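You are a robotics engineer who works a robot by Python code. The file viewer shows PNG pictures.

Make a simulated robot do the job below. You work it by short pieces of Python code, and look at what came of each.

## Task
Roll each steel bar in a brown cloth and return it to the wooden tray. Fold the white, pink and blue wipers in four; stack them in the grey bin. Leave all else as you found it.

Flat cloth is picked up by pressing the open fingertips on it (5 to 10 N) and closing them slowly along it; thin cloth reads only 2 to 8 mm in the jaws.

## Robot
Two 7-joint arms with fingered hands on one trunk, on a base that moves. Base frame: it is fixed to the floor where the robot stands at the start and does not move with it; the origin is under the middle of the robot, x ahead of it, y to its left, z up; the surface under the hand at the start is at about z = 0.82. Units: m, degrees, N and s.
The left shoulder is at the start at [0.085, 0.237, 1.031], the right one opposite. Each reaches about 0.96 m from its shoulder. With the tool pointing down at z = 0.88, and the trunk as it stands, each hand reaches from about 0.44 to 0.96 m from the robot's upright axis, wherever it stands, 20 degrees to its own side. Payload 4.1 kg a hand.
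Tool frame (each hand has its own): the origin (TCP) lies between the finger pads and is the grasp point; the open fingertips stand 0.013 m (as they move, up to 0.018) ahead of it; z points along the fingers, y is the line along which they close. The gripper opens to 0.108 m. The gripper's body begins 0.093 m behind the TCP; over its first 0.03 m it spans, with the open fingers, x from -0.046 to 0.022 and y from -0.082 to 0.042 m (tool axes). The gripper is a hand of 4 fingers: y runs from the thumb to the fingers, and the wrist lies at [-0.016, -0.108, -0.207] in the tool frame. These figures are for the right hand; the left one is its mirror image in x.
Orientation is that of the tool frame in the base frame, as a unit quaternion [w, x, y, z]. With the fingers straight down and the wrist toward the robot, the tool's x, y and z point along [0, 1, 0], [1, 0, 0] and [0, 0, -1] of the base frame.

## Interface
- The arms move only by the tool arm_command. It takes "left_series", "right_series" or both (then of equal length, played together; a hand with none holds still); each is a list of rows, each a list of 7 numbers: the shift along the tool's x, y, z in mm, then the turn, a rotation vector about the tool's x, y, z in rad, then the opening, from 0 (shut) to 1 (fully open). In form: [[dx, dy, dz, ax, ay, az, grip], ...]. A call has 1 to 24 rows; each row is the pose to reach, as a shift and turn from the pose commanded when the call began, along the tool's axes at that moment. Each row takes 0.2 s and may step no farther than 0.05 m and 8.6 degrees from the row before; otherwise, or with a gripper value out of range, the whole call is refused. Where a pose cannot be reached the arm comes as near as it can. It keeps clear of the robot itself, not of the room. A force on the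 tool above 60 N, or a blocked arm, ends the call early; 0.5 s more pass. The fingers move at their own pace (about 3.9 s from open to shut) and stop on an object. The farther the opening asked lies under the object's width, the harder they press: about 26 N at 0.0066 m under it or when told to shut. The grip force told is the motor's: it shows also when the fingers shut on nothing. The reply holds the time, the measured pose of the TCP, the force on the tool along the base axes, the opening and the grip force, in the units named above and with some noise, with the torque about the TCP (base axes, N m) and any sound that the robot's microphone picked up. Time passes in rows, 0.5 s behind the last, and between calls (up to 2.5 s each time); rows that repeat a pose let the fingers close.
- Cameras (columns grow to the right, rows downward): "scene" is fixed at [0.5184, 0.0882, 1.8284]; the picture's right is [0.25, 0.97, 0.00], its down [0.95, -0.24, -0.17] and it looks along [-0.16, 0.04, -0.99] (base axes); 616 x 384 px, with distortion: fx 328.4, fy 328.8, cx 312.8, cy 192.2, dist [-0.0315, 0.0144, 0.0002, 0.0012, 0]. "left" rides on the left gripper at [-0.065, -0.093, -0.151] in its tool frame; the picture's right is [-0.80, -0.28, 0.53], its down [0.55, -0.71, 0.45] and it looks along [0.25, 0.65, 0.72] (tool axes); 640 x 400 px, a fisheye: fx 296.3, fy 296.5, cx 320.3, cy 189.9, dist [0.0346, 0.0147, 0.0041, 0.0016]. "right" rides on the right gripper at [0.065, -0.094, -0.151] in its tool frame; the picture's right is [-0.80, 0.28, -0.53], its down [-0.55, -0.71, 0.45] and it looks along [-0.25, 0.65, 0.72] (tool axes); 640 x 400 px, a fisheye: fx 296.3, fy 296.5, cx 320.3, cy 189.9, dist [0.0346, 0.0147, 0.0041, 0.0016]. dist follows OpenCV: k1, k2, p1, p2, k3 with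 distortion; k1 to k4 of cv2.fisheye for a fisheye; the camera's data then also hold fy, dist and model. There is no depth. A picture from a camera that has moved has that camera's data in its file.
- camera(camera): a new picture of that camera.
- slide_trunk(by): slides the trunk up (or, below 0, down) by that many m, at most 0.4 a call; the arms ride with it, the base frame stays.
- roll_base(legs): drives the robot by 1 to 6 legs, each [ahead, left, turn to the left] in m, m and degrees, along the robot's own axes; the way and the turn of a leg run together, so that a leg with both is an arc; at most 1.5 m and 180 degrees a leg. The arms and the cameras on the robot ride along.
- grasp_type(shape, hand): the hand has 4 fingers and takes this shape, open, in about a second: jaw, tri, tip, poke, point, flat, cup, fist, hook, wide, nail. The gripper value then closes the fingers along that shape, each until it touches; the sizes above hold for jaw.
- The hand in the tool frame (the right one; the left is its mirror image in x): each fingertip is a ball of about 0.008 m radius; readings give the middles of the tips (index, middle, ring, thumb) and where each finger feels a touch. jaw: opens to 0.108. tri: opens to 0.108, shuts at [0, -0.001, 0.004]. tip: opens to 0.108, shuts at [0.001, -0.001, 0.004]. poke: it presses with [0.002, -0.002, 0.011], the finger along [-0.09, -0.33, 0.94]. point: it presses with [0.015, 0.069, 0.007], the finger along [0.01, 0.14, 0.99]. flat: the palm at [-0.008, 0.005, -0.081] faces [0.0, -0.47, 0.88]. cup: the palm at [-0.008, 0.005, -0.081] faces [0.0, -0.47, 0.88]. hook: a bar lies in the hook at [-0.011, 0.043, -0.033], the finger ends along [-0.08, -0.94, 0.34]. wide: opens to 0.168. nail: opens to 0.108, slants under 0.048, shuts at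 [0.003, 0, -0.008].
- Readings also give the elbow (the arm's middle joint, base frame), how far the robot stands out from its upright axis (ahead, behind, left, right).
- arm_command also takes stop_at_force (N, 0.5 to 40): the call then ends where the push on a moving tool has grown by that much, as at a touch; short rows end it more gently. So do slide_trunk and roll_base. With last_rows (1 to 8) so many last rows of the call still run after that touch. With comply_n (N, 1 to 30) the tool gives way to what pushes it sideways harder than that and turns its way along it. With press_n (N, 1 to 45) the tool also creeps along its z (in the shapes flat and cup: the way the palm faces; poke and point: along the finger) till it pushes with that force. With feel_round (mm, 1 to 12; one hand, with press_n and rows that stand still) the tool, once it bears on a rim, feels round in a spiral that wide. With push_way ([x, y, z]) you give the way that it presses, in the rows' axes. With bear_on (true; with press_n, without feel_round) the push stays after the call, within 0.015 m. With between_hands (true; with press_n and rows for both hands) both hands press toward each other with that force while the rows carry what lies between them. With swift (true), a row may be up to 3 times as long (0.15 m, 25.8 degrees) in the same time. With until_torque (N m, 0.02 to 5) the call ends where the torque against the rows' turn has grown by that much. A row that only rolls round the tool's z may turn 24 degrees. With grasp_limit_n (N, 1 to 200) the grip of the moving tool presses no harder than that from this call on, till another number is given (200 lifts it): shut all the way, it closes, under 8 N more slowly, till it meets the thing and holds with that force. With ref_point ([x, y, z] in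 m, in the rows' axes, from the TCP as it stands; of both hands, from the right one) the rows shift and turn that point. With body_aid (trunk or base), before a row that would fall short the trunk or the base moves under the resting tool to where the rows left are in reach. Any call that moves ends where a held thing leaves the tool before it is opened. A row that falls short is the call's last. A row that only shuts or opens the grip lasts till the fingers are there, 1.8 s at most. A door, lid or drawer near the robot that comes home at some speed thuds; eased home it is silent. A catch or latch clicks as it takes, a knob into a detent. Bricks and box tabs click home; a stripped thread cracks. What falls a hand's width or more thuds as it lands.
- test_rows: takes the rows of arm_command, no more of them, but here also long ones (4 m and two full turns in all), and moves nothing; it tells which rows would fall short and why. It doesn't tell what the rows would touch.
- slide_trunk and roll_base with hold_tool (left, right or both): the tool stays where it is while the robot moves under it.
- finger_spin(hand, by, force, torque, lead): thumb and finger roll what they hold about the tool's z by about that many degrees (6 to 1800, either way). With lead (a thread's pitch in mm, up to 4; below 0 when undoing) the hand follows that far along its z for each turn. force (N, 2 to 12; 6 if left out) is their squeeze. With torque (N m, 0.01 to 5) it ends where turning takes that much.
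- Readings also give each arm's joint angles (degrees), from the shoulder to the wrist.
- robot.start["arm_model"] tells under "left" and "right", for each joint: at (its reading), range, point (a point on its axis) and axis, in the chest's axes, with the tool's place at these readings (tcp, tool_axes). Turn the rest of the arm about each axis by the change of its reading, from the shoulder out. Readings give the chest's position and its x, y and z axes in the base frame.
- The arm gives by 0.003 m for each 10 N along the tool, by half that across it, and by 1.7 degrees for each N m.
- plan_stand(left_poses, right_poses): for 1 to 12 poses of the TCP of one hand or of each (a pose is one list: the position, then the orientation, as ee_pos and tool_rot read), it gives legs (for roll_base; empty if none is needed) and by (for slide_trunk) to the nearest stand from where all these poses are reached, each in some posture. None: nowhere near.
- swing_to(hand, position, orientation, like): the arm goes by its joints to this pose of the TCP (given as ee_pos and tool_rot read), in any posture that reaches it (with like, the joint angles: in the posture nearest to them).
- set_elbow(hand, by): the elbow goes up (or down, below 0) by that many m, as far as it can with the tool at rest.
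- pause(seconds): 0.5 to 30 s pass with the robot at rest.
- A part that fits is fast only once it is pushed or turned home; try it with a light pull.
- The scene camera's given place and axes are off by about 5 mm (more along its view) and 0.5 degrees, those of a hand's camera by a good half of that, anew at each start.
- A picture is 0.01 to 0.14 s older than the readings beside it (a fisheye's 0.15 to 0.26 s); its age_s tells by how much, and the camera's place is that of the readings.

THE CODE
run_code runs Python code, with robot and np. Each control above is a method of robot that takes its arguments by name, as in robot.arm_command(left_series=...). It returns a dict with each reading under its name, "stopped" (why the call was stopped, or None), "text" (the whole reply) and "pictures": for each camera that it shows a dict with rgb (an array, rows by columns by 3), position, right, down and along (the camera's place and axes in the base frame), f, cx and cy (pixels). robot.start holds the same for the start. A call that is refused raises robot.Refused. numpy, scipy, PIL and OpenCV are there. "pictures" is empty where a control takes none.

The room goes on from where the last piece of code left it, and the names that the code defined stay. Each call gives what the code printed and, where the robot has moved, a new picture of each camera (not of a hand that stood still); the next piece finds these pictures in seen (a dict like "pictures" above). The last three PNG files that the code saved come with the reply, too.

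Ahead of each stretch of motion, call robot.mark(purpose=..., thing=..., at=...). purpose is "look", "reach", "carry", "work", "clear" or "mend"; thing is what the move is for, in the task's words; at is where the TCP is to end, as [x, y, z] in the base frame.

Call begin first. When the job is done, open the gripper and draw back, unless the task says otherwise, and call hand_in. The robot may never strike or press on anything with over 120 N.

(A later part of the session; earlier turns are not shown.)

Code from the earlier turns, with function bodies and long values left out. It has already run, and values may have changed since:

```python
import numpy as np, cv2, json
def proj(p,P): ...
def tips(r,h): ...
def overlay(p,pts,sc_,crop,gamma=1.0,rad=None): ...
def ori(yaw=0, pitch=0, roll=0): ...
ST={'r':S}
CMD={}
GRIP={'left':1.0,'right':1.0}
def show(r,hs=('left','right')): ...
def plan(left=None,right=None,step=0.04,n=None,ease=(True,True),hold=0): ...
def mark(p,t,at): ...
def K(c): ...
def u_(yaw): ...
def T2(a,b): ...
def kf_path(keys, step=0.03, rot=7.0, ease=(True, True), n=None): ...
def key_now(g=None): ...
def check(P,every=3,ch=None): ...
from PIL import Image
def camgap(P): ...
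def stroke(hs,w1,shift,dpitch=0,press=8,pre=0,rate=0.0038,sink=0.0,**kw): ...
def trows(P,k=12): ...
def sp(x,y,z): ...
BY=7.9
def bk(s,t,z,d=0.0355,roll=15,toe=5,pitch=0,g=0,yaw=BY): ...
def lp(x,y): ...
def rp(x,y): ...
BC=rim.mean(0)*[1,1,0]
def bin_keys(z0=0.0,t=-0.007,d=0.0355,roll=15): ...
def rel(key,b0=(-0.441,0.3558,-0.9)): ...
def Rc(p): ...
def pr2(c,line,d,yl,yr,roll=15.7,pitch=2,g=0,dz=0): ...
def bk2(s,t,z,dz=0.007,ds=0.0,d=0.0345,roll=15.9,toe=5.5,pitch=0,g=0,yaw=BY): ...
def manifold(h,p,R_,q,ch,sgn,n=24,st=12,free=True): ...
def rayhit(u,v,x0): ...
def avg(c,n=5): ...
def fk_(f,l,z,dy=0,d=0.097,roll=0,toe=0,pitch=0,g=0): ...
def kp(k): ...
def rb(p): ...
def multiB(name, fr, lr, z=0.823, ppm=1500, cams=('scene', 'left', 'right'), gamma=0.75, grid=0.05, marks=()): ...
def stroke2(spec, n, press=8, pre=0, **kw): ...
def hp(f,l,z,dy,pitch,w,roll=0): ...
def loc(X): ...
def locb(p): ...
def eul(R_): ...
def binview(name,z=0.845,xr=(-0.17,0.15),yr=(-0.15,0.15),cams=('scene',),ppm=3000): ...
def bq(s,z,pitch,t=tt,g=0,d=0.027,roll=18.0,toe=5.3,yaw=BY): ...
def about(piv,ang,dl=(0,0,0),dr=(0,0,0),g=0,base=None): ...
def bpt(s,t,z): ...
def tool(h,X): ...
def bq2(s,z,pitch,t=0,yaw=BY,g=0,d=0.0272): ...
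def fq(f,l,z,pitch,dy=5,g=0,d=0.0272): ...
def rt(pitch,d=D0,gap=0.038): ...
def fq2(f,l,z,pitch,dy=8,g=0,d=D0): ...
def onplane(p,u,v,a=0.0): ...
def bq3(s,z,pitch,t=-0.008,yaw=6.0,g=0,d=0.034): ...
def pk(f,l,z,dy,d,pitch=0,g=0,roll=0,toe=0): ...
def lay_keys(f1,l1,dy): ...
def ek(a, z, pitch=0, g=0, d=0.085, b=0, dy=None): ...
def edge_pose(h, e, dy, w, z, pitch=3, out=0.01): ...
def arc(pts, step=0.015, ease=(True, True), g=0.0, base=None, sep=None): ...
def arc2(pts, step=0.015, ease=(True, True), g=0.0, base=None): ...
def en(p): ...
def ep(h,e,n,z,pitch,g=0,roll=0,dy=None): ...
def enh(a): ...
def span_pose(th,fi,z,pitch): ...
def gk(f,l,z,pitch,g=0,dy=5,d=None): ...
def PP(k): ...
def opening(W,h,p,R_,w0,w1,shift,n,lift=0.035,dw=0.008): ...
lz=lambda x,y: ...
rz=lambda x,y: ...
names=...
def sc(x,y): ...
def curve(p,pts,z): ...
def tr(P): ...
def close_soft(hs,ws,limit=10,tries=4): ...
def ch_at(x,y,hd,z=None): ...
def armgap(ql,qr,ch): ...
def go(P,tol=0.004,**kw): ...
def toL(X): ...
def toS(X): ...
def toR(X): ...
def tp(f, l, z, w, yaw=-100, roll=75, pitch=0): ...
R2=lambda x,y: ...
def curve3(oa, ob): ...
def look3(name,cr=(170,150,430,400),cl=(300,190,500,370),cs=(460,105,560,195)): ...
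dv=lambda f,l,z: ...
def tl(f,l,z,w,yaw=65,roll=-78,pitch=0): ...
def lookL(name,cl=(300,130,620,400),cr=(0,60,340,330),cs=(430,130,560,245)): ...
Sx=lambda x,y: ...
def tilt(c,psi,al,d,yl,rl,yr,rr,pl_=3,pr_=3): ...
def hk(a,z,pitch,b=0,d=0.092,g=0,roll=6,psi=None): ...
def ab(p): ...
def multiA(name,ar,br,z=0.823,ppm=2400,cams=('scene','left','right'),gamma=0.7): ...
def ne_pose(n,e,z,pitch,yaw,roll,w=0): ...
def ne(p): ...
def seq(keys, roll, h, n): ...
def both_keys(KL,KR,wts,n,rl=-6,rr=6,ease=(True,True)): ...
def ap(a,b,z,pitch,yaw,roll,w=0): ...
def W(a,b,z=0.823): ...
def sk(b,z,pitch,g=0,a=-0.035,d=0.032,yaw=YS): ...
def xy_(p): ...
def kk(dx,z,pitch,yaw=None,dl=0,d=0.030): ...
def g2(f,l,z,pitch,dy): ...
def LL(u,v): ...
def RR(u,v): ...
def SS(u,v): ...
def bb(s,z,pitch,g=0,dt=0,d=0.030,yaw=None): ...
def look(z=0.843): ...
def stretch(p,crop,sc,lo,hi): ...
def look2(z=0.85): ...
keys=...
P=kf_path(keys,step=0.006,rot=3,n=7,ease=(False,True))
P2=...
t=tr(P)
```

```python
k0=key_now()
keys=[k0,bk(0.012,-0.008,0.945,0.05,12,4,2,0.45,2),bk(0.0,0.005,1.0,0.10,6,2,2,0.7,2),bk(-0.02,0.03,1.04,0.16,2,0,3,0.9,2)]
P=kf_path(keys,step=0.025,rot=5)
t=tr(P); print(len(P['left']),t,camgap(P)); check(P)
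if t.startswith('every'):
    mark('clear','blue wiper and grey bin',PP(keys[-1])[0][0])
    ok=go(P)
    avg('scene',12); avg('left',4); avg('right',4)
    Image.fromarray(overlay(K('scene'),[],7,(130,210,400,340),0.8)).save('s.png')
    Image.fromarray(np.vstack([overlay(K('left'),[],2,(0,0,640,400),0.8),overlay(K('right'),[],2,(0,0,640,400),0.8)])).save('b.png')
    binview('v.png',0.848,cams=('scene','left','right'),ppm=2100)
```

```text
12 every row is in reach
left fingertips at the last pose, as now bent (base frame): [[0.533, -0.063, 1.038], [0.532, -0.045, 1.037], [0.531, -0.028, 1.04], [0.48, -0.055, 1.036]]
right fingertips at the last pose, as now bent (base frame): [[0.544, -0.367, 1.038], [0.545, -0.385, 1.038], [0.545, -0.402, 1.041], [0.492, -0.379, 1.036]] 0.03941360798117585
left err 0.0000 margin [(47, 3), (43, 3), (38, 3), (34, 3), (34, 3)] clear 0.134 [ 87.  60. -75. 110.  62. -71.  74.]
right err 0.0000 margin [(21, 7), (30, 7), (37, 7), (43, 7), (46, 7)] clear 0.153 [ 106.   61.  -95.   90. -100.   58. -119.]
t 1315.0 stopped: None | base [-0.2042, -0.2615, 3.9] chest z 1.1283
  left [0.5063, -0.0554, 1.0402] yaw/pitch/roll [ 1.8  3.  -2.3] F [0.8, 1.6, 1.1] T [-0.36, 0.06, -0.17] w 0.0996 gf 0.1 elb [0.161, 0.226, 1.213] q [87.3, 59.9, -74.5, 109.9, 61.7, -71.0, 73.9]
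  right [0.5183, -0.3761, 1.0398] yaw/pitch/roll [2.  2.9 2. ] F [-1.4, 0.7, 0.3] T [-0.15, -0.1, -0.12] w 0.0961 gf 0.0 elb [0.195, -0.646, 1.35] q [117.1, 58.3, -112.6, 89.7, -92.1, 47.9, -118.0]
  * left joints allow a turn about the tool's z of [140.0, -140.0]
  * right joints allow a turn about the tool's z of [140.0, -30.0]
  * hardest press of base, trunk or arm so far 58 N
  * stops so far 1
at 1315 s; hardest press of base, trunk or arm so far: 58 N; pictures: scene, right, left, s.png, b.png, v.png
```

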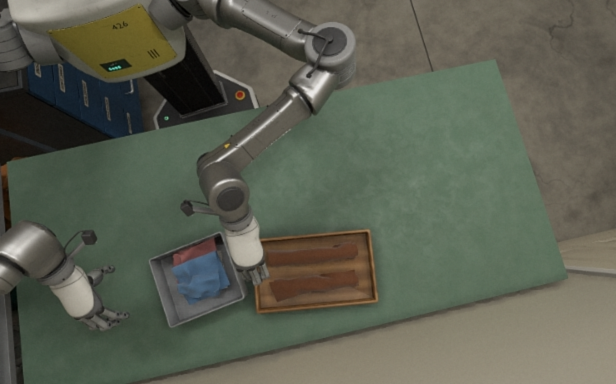

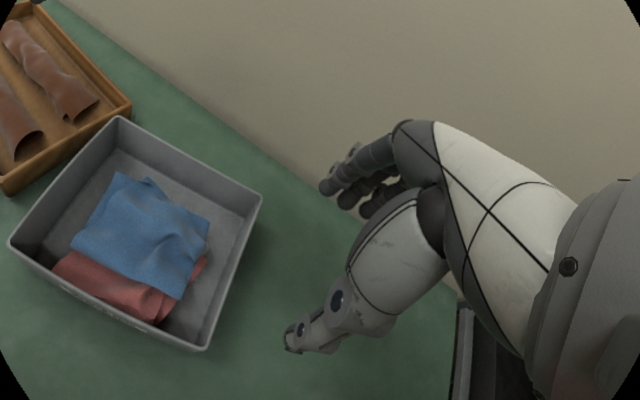

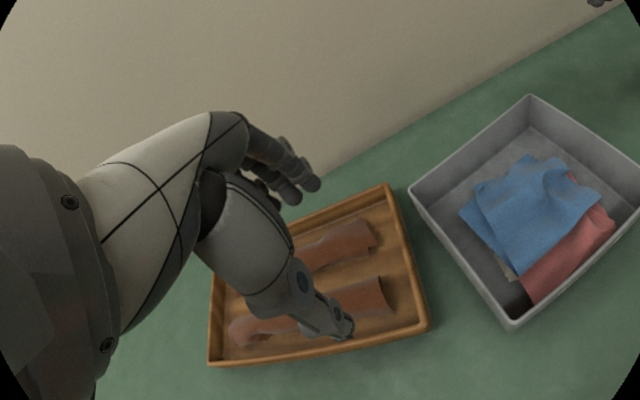

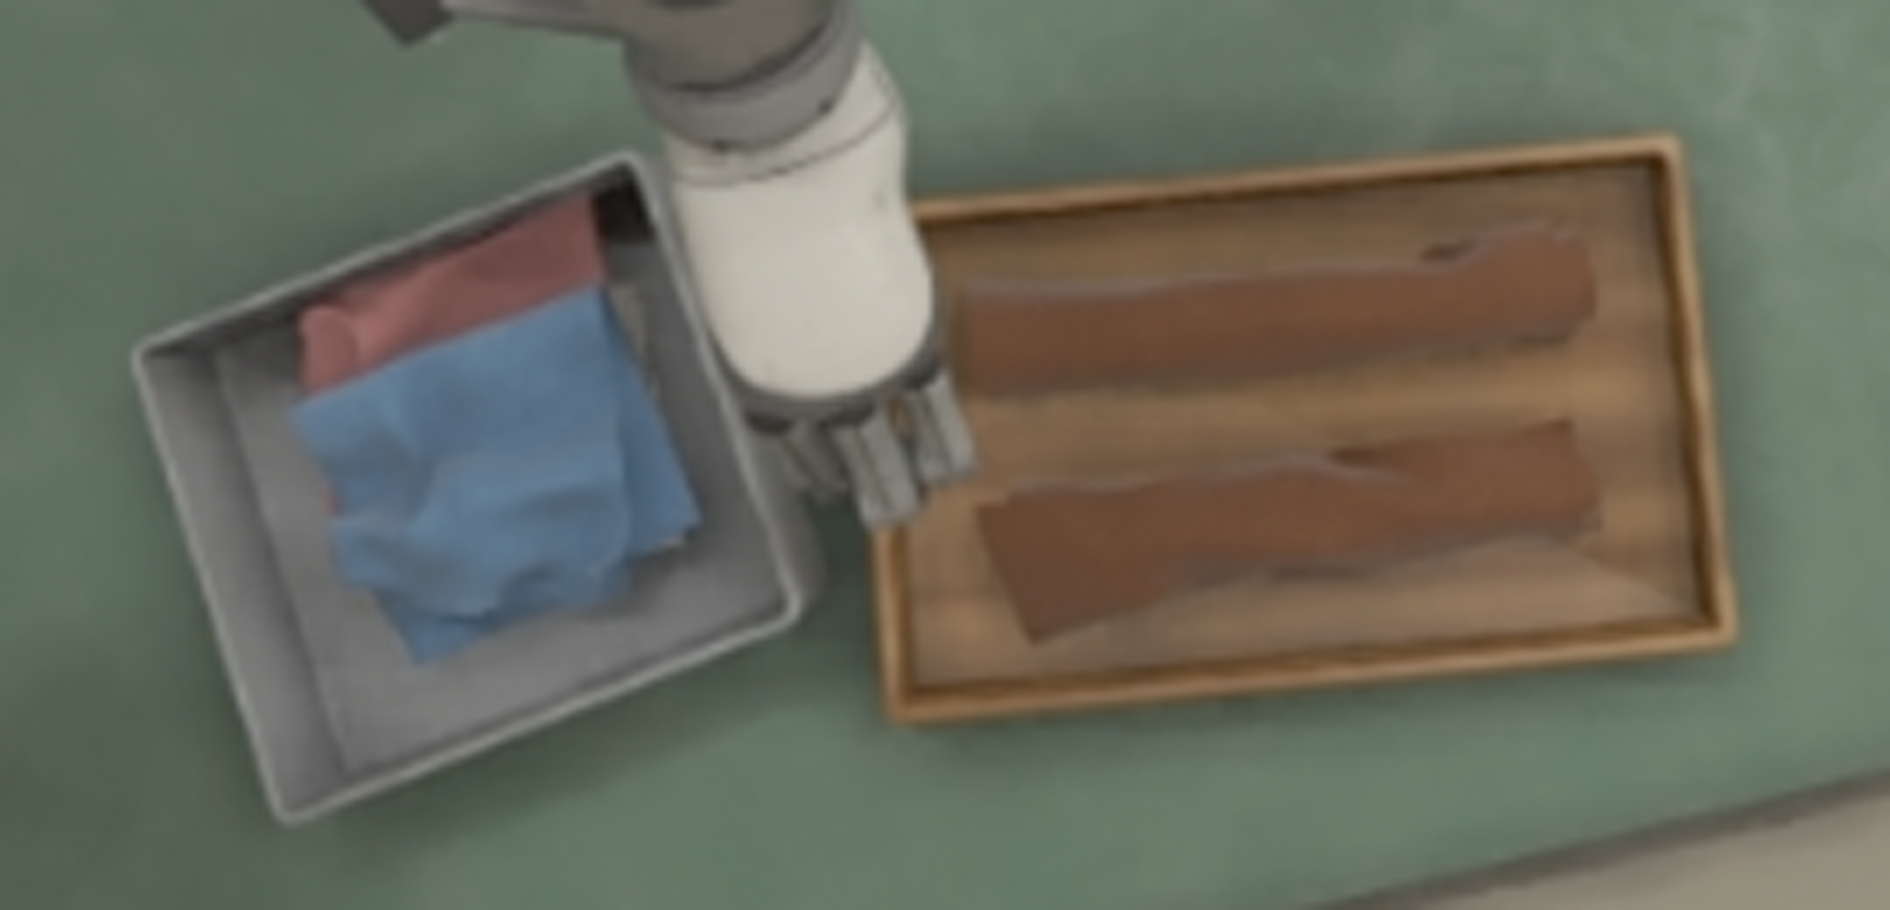

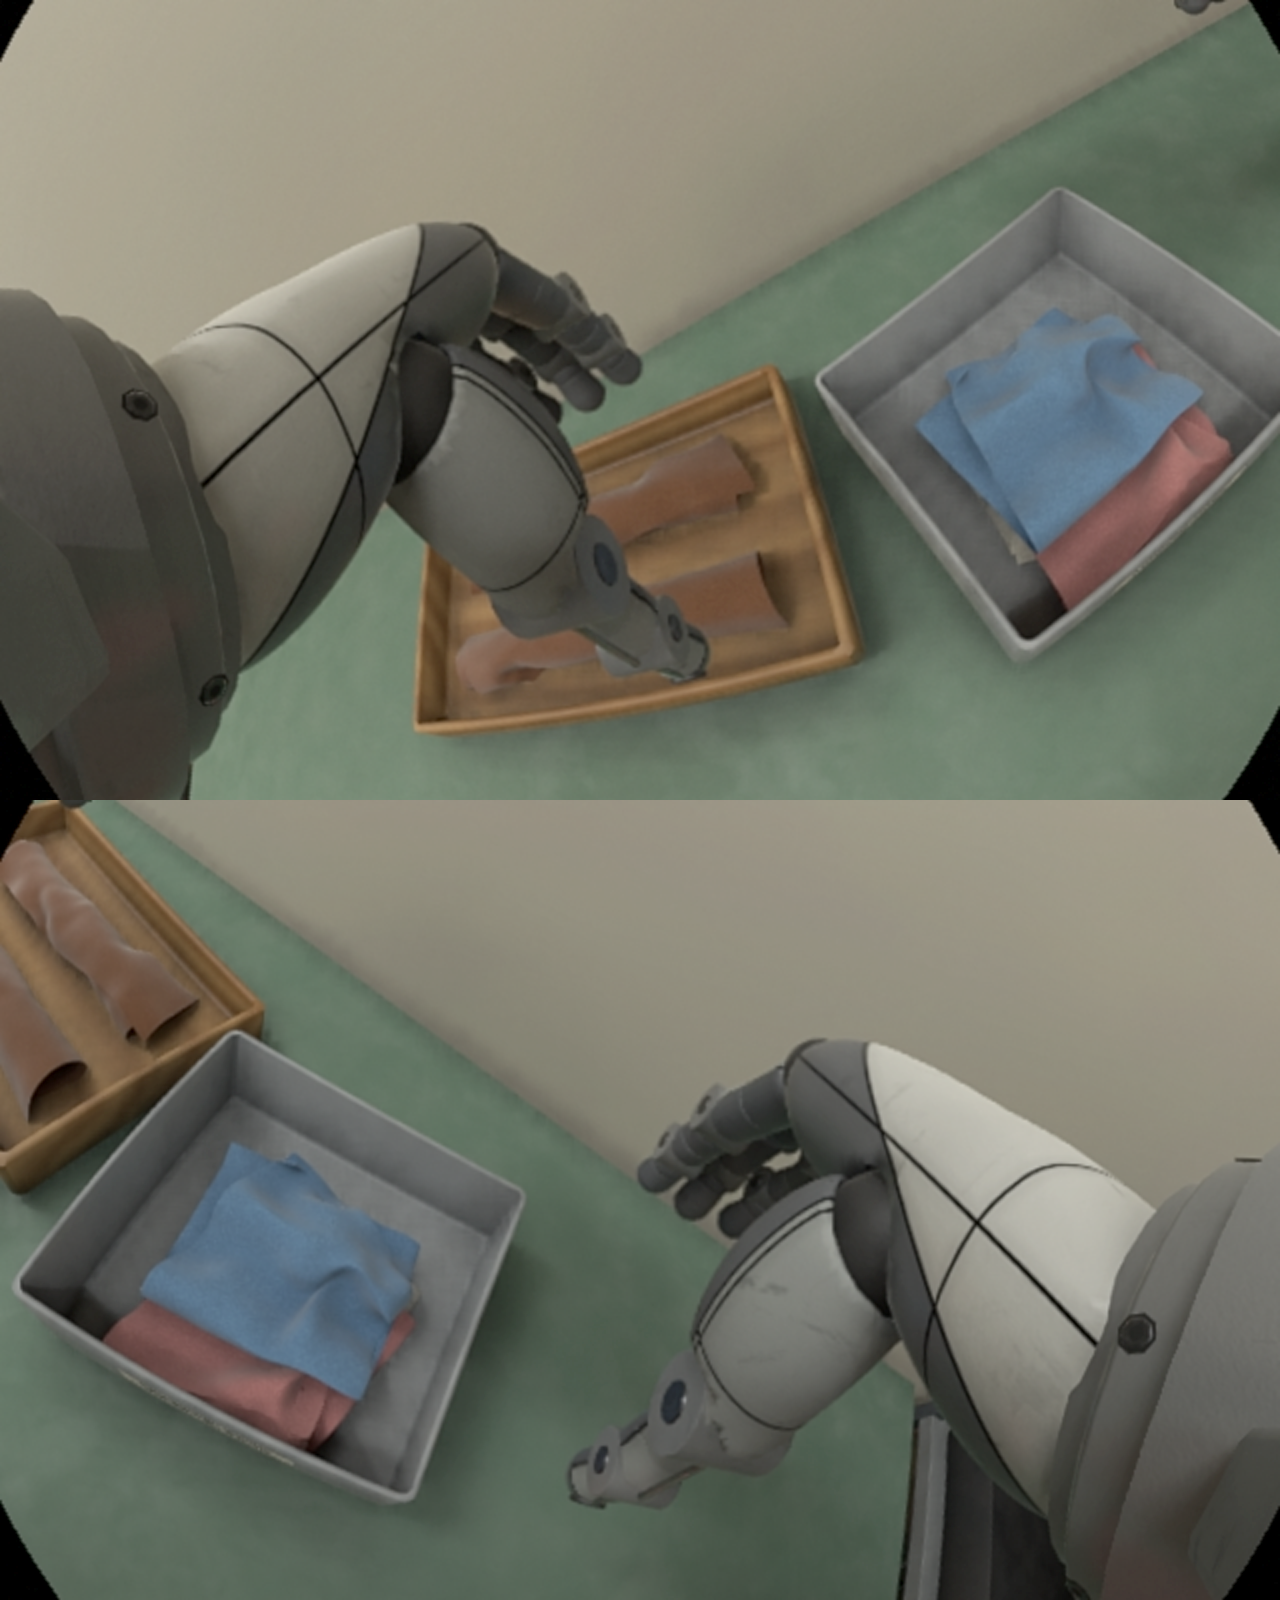

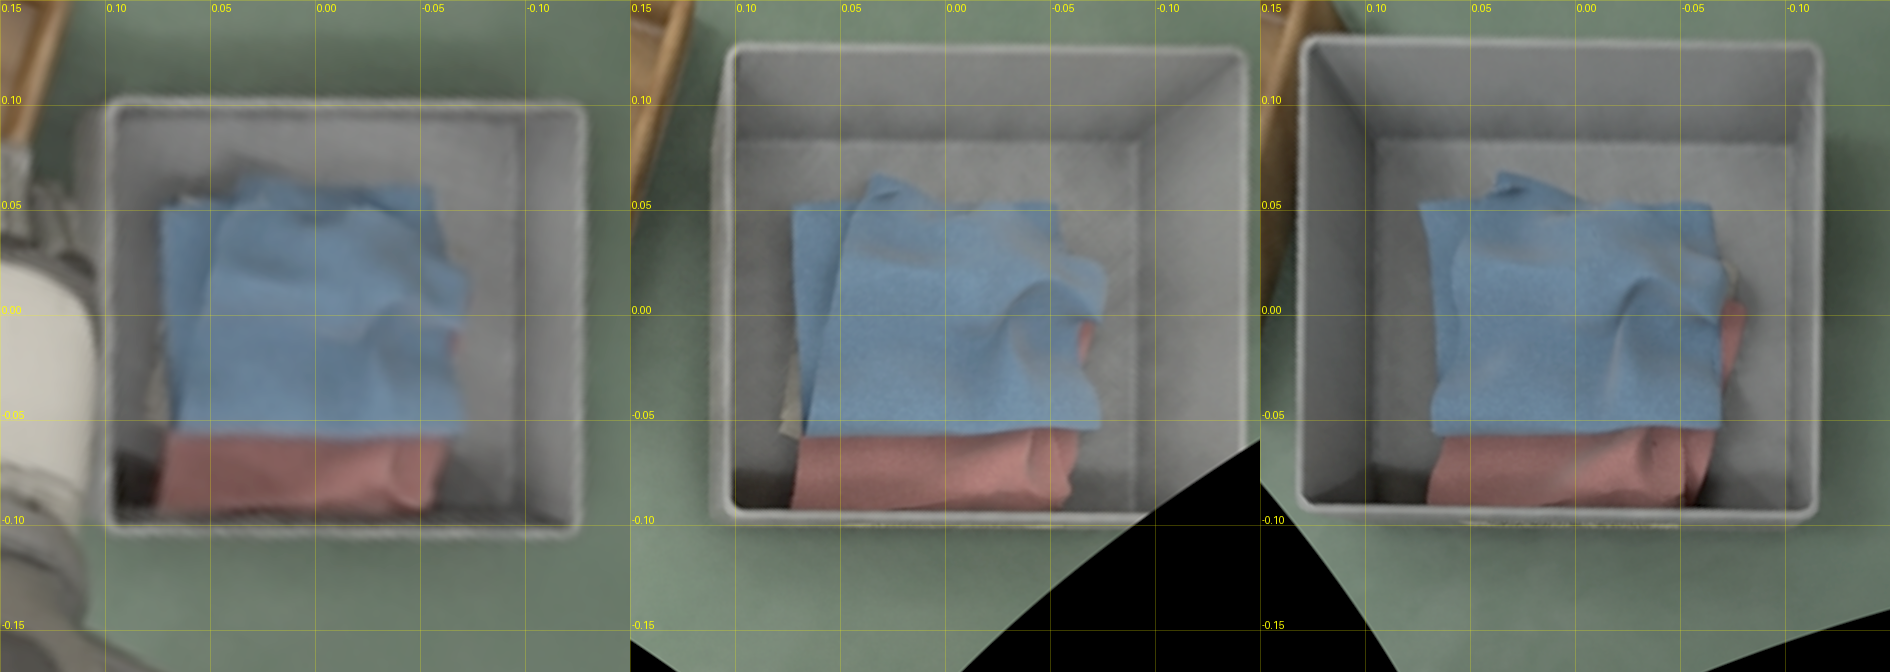

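```python
avg('left',12); avg('right',12); avg('scene',16)
Image.fromarray(np.hstack([stretch(K('left'),(445,140,625,315),5,30,190),stretch(K('right'),(45,155,225,330),5,30,190)])).save('b.png')
Image.fromarray(stretch(K('scene'),(160,230,245,315),13,40,190)).save('s.png')
Image.fromarray(np.hstack([stretch(K('left'),(450,150,550,240),9,50,190),stretch(K('right'),(85,160,185,250),9,50,190)])).save('v.png')
```

```text
at 1315 s; hardest press of base, trunk or arm so far: 58 N; pictures: b.png, s.png, v.png
```

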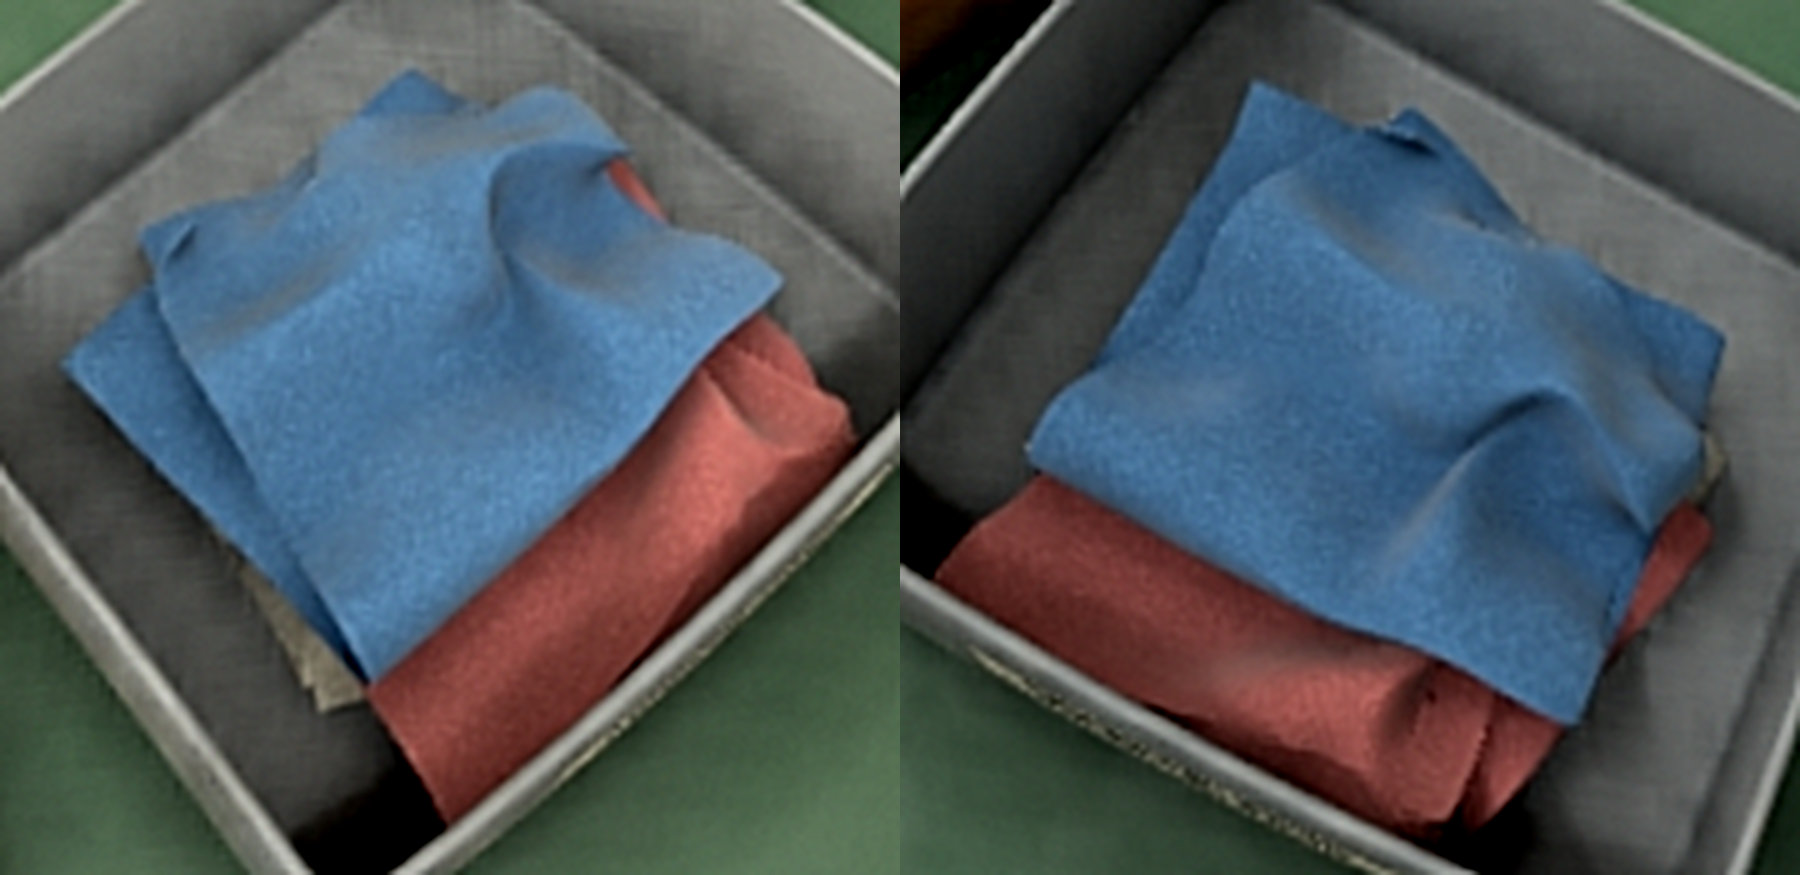

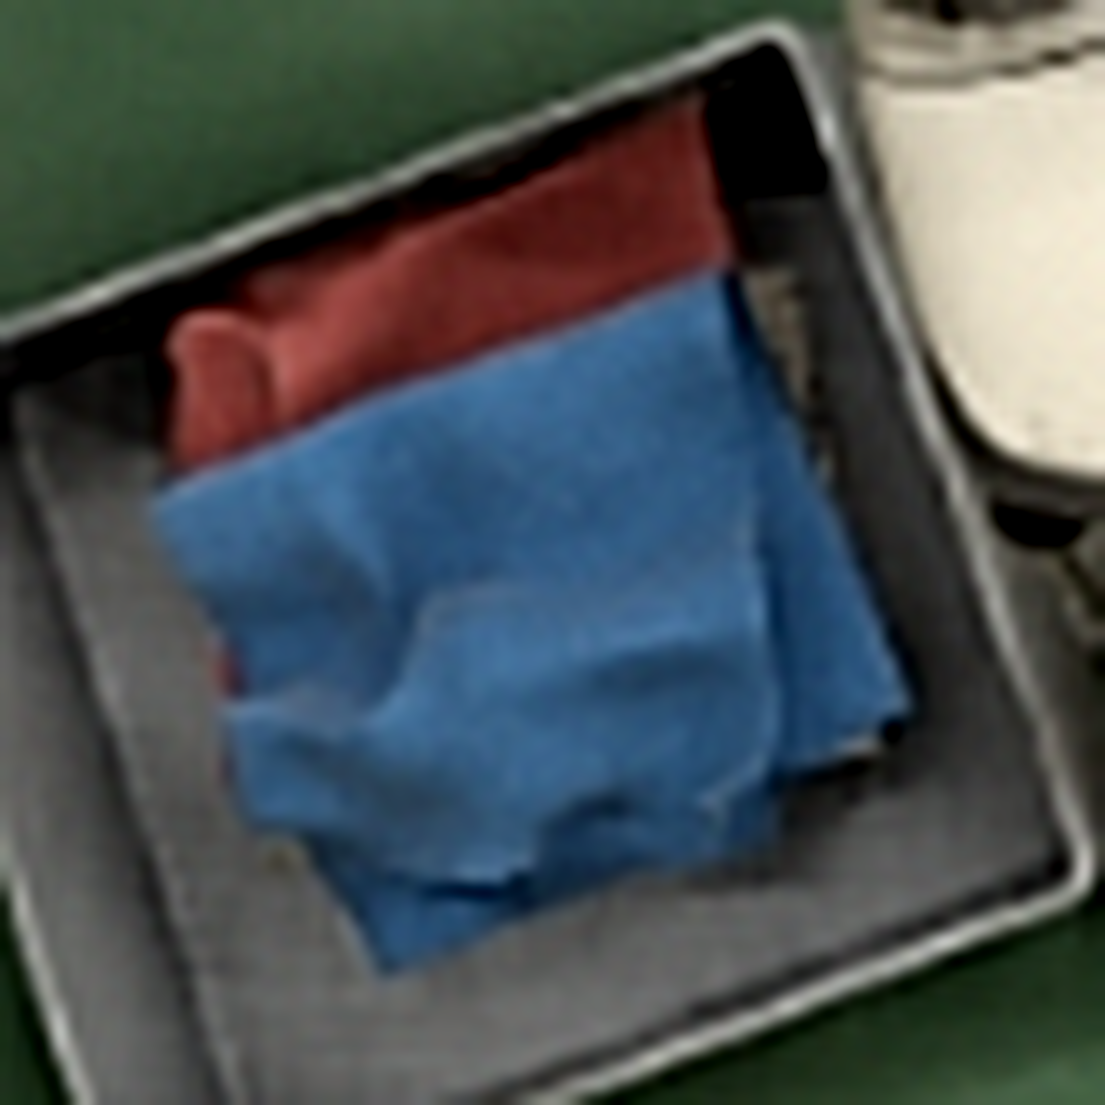

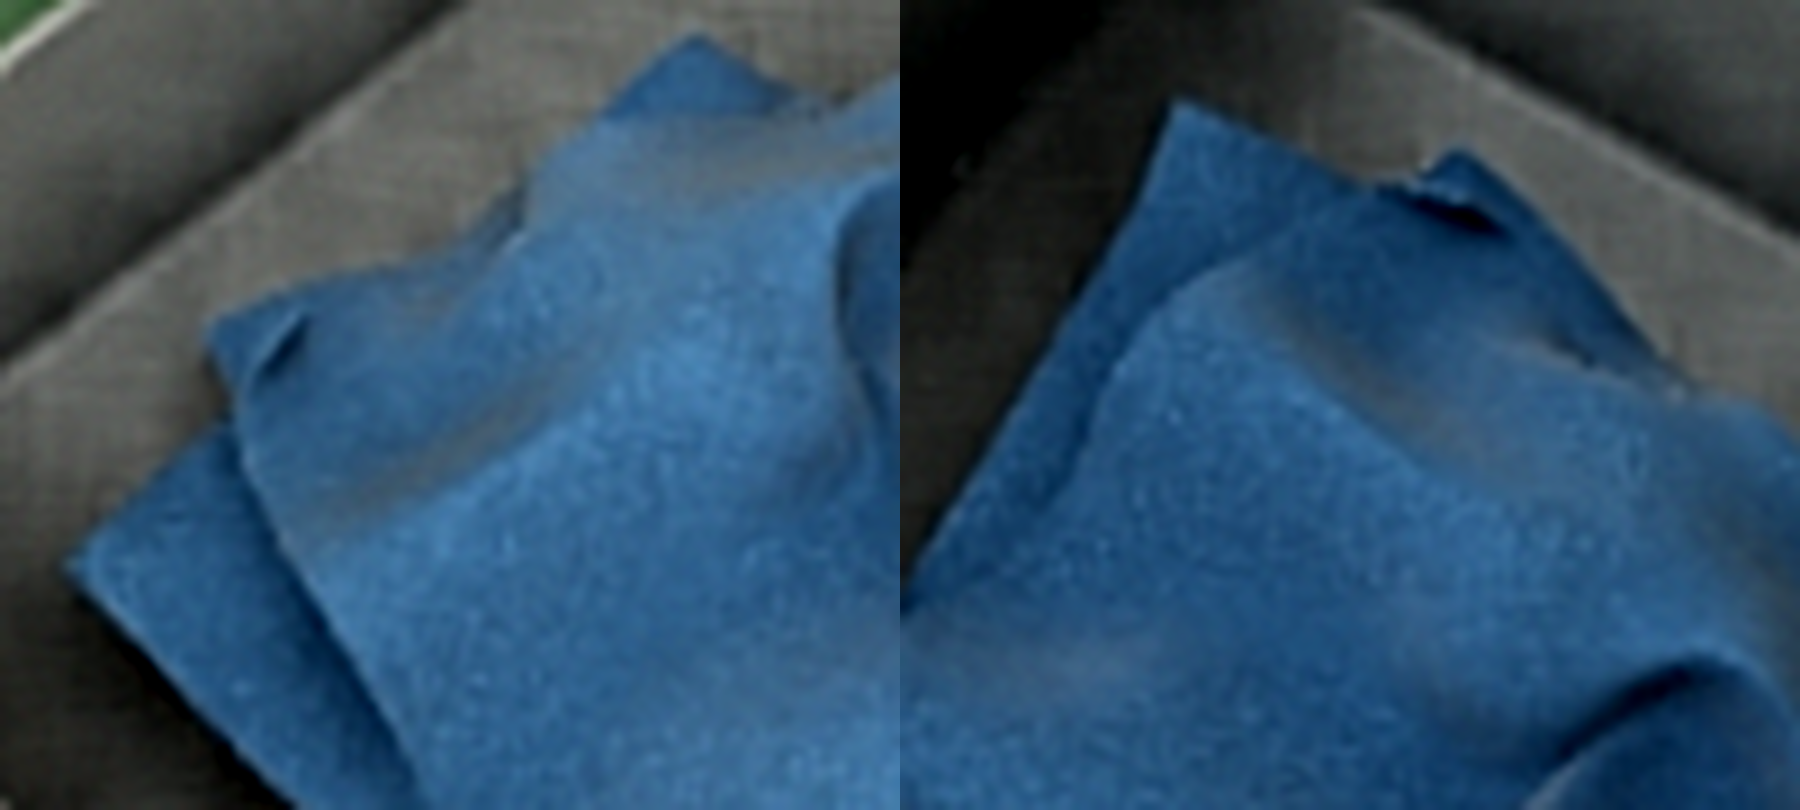

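```python
avg('left',24); avg('right',24)
from scipy import ndimage as ndi
def samp(p,S,T,z):
    X=BC[None,None,:]+S[...,None]*u_(BY)+T[...,None]*u_(BY+90); X=X.copy(); X[...,2]=z
    uv=proj(p,X.reshape(-1,3)).reshape(S.shape+(2,)).astype(np.float32)
    return cv2.remap(p['rgb'].astype(np.float32),uv[...,0],uv[...,1],cv2.INTER_CUBIC)
def sweep(sr=(-0.10,0.08),trg=(-0.09,0.09),zs=np.arange(0.825,0.885,0.001),res=0.0007,win=9,off=(0,0)):
    s=np.arange(sr[1],sr[0],-res); t=np.arange(trg[1],trg[0],-res); T,S=np.meshgrid(t,s); C=[]
    for z in zs:
        a=samp(K('left'),S,T,z).mean(2); b=samp(K('right'),S+off[0],T+off[1],z).mean(2)
        a=cv2.GaussianBlur(a,(0,0),0.8)-cv2.GaussianBlur(a,(0,0),3); b=cv2.GaussianBlur(b,(0,0),0.8)-cv2.GaussianBlur(b,(0,0),3)
        a=np.tanh(a/1.5); b=np.tanh(b/1.5)
        g=lambda x: cv2.GaussianBlur(x,(0,0),win)
        C.append(g(a*b)/np.sqrt(g(a*a)*g(b*b)+1e-6))
    C=np.array(C); return S,T,zs[C.argmax(0)],C.max(0)
best=None
for o in np.arange(-0.004,0.0041,0.001):
    S,T,Z,Cm=sweep(sr=(-0.05,0.04),trg=(-0.05,0.05),zs=np.arange(0.84,0.875,0.001),off=(o,0))
    print(round(o,4),Cm.mean().round(3),np.median(Z).round(4))
```

```text
-0.004 0.197 0.86
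-0.003 0.204 0.858
-0.002 0.261 0.859
-0.001 0.372 0.861
0.0 0.504 0.862
0.001 0.468 0.862
0.002 0.316 0.865
0.003 0.245 0.865
0.004 0.224 0.861
at 1315 s; hardest press of base, trunk or arm so far: 58 N; pictures: none, as the robot has not moved
```

```python
S,T,Z,Cm=sweep(off=(0.0004,0),win=6)
def hmap(S,T,Z,Cm,name,lo=0.83,hi=0.88,thr=0.3):
    im=cv2.applyColorMap(np.clip((Z-lo)/(hi-lo)*255,0,255).astype(np.uint8),cv2.COLORMAP_TURBO)[...,::-1].copy(); im[Cm<thr]=0
    X=BC[None,None,:]+S[...,None]*u_(BY)+T[...,None]*u_(BY+90); X=X.copy(); X[...,2]=np.where(Cm>thr,ndi.median_filter(Z,9),0.845)
    uv=proj(K('left'),X.reshape(-1,3)).reshape(S.shape+(2,)).astype(np.float32)
    tx=np.clip((cv2.remap(K('left')['rgb'].astype(np.float32),uv[...,0],uv[...,1],cv2.INTER_CUBIC)-30)*1.6,0,255).astype(np.uint8)
    out=[]
    for a in (im,tx):
        a=cv2.resize(a,None,fx=3.5,fy=3.5,interpolation=cv2.INTER_LINEAR)
        for v in np.arange(-0.08,0.081,0.02):
            y=int((S[0,0]-v)/0.0007*3.5); x=int((T[0,0]-v)/0.0007*3.5)
            cv2.line(a,(0,y),(a.shape[1],y),(255,255,255),1); cv2.line(a,(x,0),(x,a.shape[0]),(255,255,255),1)
            cv2.putText(a,'%.2f'%v,(2,y-2),0,0.45,(255,255,0),1); cv2.putText(a,'%.2f'%v,(x+2,12),0,0.45,(255,255,0),1)
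        out.append(a)
    Image.fromarray(np.hstack(out)).save(name)
hmap(S,T,Z,Cm,'v.png')
ts=np.arange(0.07,-0.081,-0.01); print('   t ',' '.join('%4d'%round(t*1000) for t in ts))
for s in np.arange(0.07,-0.091,-0.01):
    i=np.abs(S[:,0]-s).argmin(); print('%4d '%round(s*1000),' '.join(('%4d'%round((Z[i,j]-0.8)*1000) if Cm[i,j]>0.3 else '   .') for j in [np.abs(T[0]-t).argmin() for t in ts]))
```

```text
t    70   60   50   40   30   20   10    0  -10  -20  -30  -40  -50  -60  -70  -80
  70    73   69   63   76   76   64   38   56   77   69   64   81   80   25   25   75
  60    47   82   78   57   57   48   42    .   77   78   80   48   32   28   26    .
  50    50   48    .   61   60   50    .   55   55   55   57   48   46    .   26    .
  40    45   76   57   56   52   52   59   60   61   62   55   51   45   74   40    .
  30    42   59   58   56   53   53   39   62   63   54    .    .   49   58   79   82
  20    42   61   61   62   63   64   54   68   69   68   67   63   61   59   59    .
  10    41   76   59   63   62   67   67   69   70   69   68   69   71   65   71   51
   0    41   71   49   50   51   52   60   66   67   64   66   74   75   67   58   64
 -10    41   42   44   46   48   50   49   48   65   63   27   51   75   43   82   32
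 -20    84   43   44   47    .   51   50   48   48   64   65   56   46   42   71   71
 -30    30   51   50   55   56   55   52   28   49   66   65   62   43   80   51   73
 -40    33   55   57   57   58   58   58   58   57   71   66   64   62   32   53    .
 -50    31   55   57   58   58   59   59   59   58   62   66   66   63   28   82    .
 -60    36   54   54   53   38   38   55   59   56   61   64   62   68   28   82   36
 -70    40   40   39   38   38   39   85   74   52   64   64   62   25   44   85   44
 -80    44   44   43   44   43   43   56   60   64   64   63   61   60   44   44   47
 -90    83   85   78   77   77   81   60   60   64   58   68   68   62   49   58   46
at 1315 s; hardest press of base, trunk or arm so far: 58 N; pictures: v.png
```

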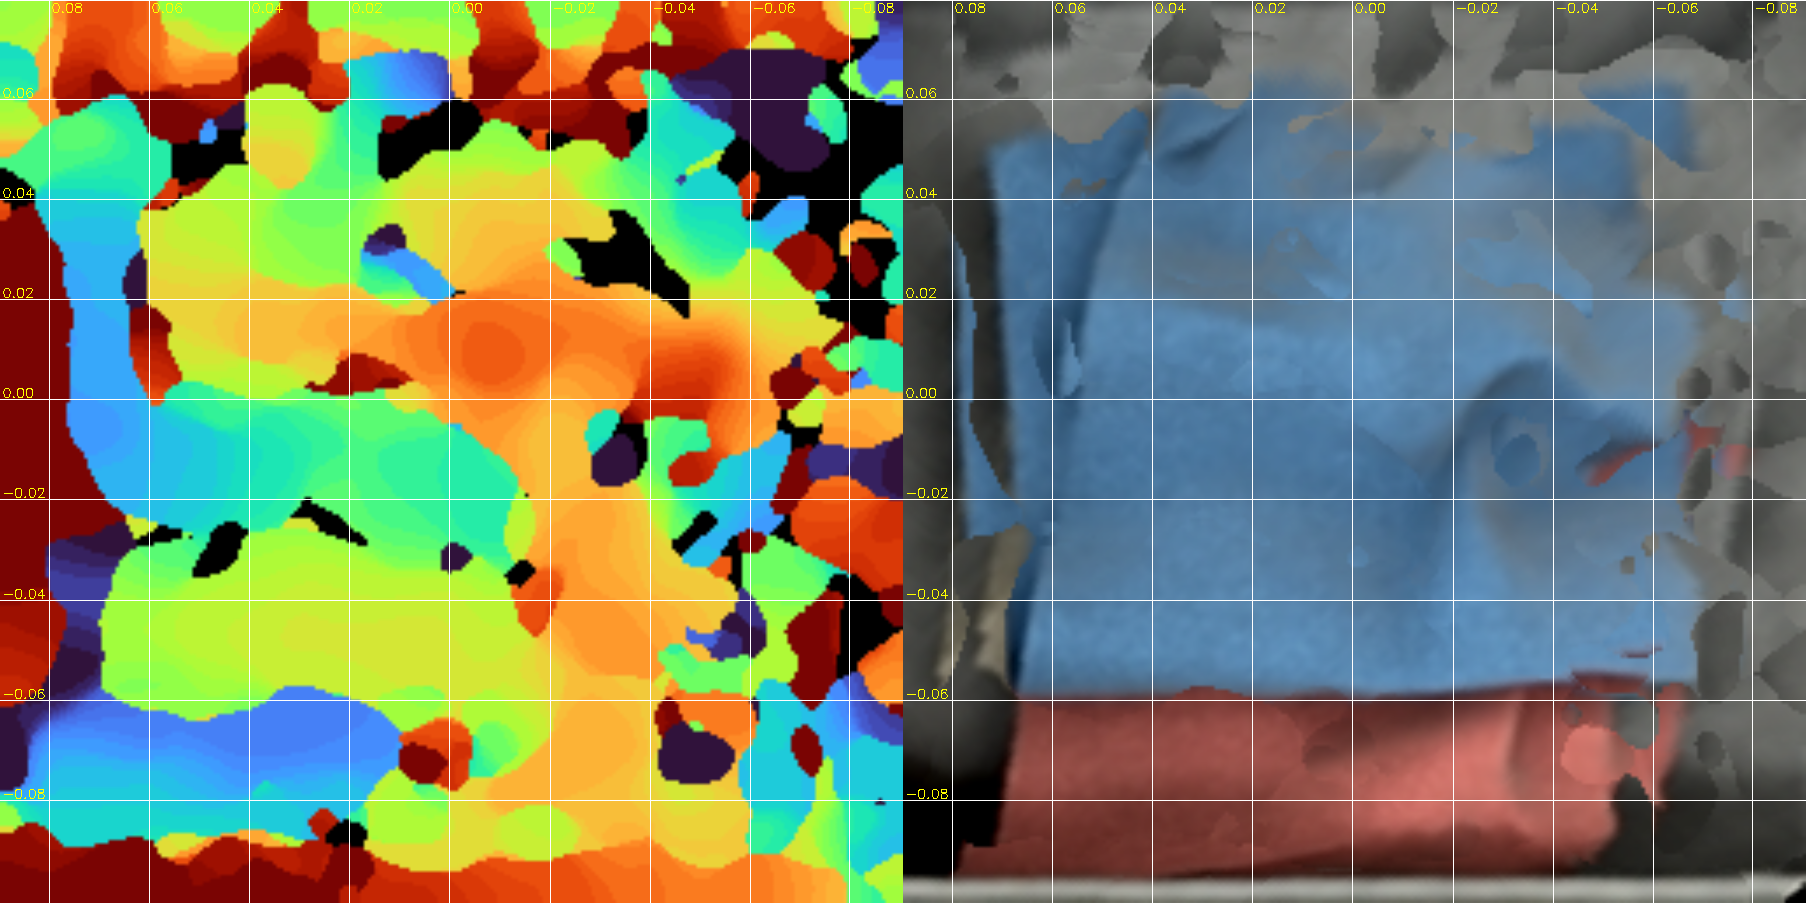

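```python
print(rt(0,0.024),rt(0,0.026),rt(0,0.03))
def bp(h,s,t,z,pitch,w,roll,toe,yawc=4.0):
    sg=1 if h=='left' else -1
    return (BC+u_(BY)*s+u_(BY+90)*t+[0,0,z],ori(yawc-sg*toe,pitch,-sg*roll),w/0.108)
ro,to=16.5,7.5
L1=bp('left',0.012,0.012,0.885,0.5,0.032,ro,to); R1=bp('right',0.003,-0.037,0.885,0,0.030,ro,to)
L2=bp('left',0.012,0.012,0.859,0.5,0.032,ro,to); R2=bp('right',0.003,-0.037,0.859,0,0.030,ro,to)
L0=bp('left',0.005,0.045,0.96,1.5,0.04,12,5); R0_=bp('right',0.0,-0.06,0.96,1.5,0.04,12,5)
P=plan(left=[L0,L1],right=[R0_,R1],step=0.03)
print(len(P['left']),camgap(P),tr(P)); check(P)
def tipsat(h,pose):
    p,R_,g=pose; w=g*0.108; sg=1 if h=='right' else -1
    T_=np.array([[0.009*sg,0.008+w/2,0.004],[-0.01*sg,0.008+w/2,0.004],[-0.028*sg,0.008+w/2,0],[(0.001-0.008*g)*sg,-0.009-w/2,0.003]])
    return [locb(p+R_@x).tolist() for x in T_]
print(tipsat('left',L2)); print(tipsat('right',R2))
```

```text
(np.float64(17.150000000000002), np.float64(7.699999999999999)) (np.float64(16.7), np.float64(7.25)) (np.float64(15.8), np.float64(6.35))
10 0.03571196056394124 every row is in reach
left fingertips at the last pose, as now bent (base frame): [[0.601, -0.243, 0.883], [0.602, -0.225, 0.879], [0.603, -0.206, 0.877], [0.49, -0.22, 0.88]]
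right fingertips at the last pose, as now bent (base frame): [[0.598, -0.258, 0.884], [0.601, -0.275, 0.878], [0.606, -0.294, 0.878], [0.491, -0.296, 0.882]]
left err 0.0000 margin [(36, 3), (40, 3), (45, 7), (44, 7)] clear 0.095 [ 75.  36. -76.  93.  50. -56.  81.]
right err 0.0000 margin [(33, 7), (28, 7), (23, 7), (23, 7)] clear 0.116 [  89.   48.  -94.   77.  -95.   35. -127.]
[[0.034, -0.002, 0.858], [0.037, 0.016, 0.853], [0.041, 0.034, 0.851], [-0.012, 0.017, 0.856]]
[[0.025, -0.026, 0.858], [0.026, -0.044, 0.852], [0.028, -0.062, 0.851], [-0.021, -0.039, 0.856]]
at 1315 s; hardest press of base, trunk or arm so far: 58 N; pictures: scene
```

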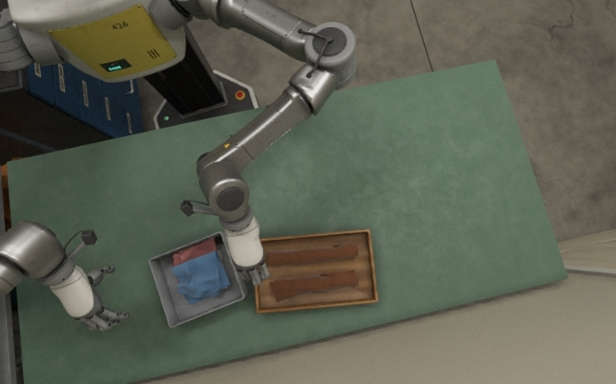

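```python
L1=bp('left',0.008,0.013,0.882,0.5,0.032,ro,to); R1=bp('right',0.003,-0.037,0.882,0,0.030,ro,to)
L0=bp('left',0.003,0.05,0.96,1.5,0.04,12,5); R0_=bp('right',0.0,-0.062,0.96,1.5,0.04,12,5)
P=plan(left=[L0,L1],right=[R0_,R1],n=13)
for h,w in (('left',0.032),('right',0.030)):
    g0=GRIP[h]; P[h]=[(p,R_,max(w/0.108,g0-0.065*(i+1))) for i,(p,R_,g) in enumerate(P[h])]
t=tr(P); print(len(P['left']),camgap(P),t[:30])
if t.startswith('every'):
    mark('mend','blue wiper: smooth its top half',L1[0]-[0,0,0.028])
    ok=go(P); look2(0.855)
    for h in ('left','right'): print(h,[locb(x).tolist() for x in tips(ST['r'],h)])
```

```text
13 0.03606276524748315 every row is in reach
left fin
t 1318.7 stopped: None | base [-0.2042, -0.2615, 3.9] chest z 1.1272
  left [0.5416, -0.2287, 0.8825] yaw/pitch/roll [ -3.8   0.5 -16.6] F [0.5, 4.9, 2.6] T [-0.59, 0.21, -0.27] w 0.0331 gf 0.0 elb [0.226, 0.126, 1.094] q [75.9, 37.4, -77.6, 94.1, 49.1, -54.9, 82.6]
  right [0.5453, -0.2797, 0.8827] yaw/pitch/roll [11.5 -0.  16.6] F [-1.7, 0.1, -1.2] T [0.08, -0.33, 0.03] w 0.0296 gf 0.0 elb [0.263, -0.608, 1.225] q [96.2, 46.5, -107.2, 76.8, -87.4, 27.4, -126.5]
Traceback (most recent call last):
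  File "code539", line 9, in <module>
    ok=go(P); look2(0.855)
  File "code441", line 2, in go
    r=play(P,**kw)
  File "code7", line 64, in play
    if not quiet: show(r,list(P))
                  ~~~~^^^^^^^^^^^
  File "code7", line 16, in show
    known=set(S.keys())
              ^^^^^^
AttributeError: 'numpy.ndarray' object has no attribute 'keys'
at 1319 s; hardest press of base, trunk or arm so far: 58 N; pictures: scene, right, left
```

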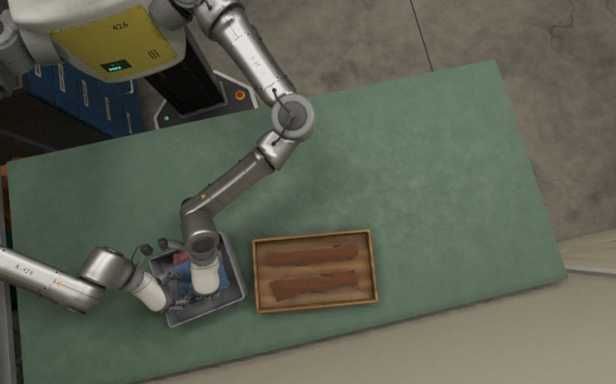

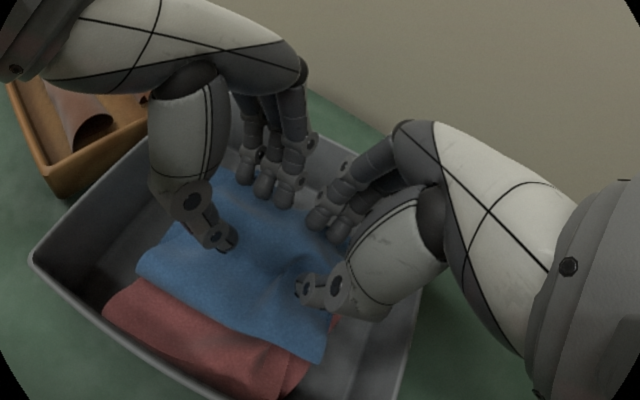

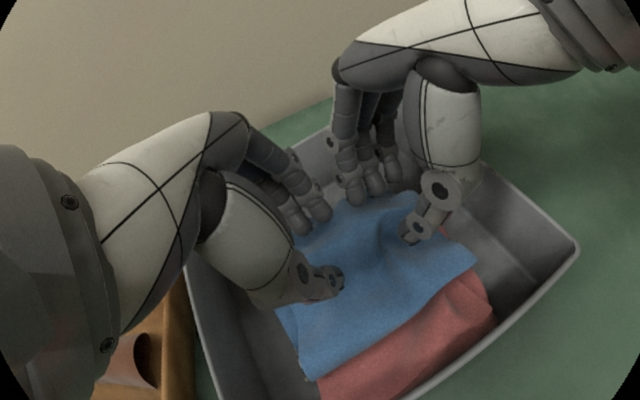

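```python
S=robot.start
import types,dis
used={}
for n,f in list(globals().items()):
    if isinstance(f,types.FunctionType):
        def names(co):
            o={i.argval for i in dis.get_instructions(co) if i.opname=='LOAD_GLOBAL'}
            for c in co.co_consts:
                if isinstance(c,types.CodeType): o|=names(c)
            return o
        for g in names(f.__code__)&{'S','T','Z','Cm','W','O','L','R','L0','L1','L2','R1','R2','ro','to','ts','best','o','i','s','t','X','A','B','e','v','w','u0','v0','pl','pr','ps','k0','k1','k2','D2','YS','YB','pts','c0','kq','g0','bp','bb','sk','kk','g2','look','samp','sweep','stretch'}: used.setdefault(g,[]).append(n)
print(used)
show(ST['r']); look2(0.855)
for h in ('left','right'): print(h,[locb(x).tolist() for x in tips(ST['r'],h)],locb(CMD[h][0]))
```

```text
{'S': ['show'], 'L': ['T2', 'lp'], 'O': ['W', 'multiW', 'xy_'], 'ps': ['Sx', 'toS', 'SS'], 'pl': ['rayhit', 'toL', 'LL'], 'W': ['sk'], 'pr': ['toR', 'RR'], 'stretch': ['look2'], 'YS': ['multiW', 'xy_', 'kk'], 'k0': ['kk'], 'D2': ['g2'], 'v0': ['SS'], 'u0': ['SS'], 'YB': ['bb'], 'samp': ['sweep']}
t 1318.7 stopped: None | base [-0.2042, -0.2615, 3.9] chest z 1.1272
  left [0.5416, -0.2287, 0.8825] yaw/pitch/roll [ -3.8   0.5 -16.6] F [0.5, 4.9, 2.6] T [-0.59, 0.21, -0.27] w 0.0331 gf 0.0 elb [0.226, 0.126, 1.094] q [75.9, 37.4, -77.6, 94.1, 49.1, -54.9, 82.6]
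  right [0.5453, -0.2797, 0.8827] yaw/pitch/roll [11.5 -0.  16.6] F [-1.7, 0.1, -1.2] T [0.08, -0.33, 0.03] w 0.0296 gf 0.0 elb [0.263, -0.608, 1.225] q [96.2, 46.5, -107.2, 76.8, -87.4, 27.4, -126.5]
  * left joints allow a turn about the tool's z of [40.0, -40.0]
  * right joints allow a turn about the tool's z of [120.0, -20.0]
  * hardest press of base, trunk or arm so far 58 N
  * stops so far 1
left [[0.027, 0.0, 0.882], [0.031, 0.017, 0.876], [0.036, 0.034, 0.874], [-0.016, 0.019, 0.879]] [0.008 0.013 0.882]
right [[0.025, -0.027, 0.882], [0.028, -0.044, 0.876], [0.029, -0.061, 0.875], [-0.02, -0.039, 0.879]] [ 0.003 -0.037  0.882]
at 1319 s; hardest press of base, trunk or arm so far: 58 N; pictures: s.png, b.png, v.png
```

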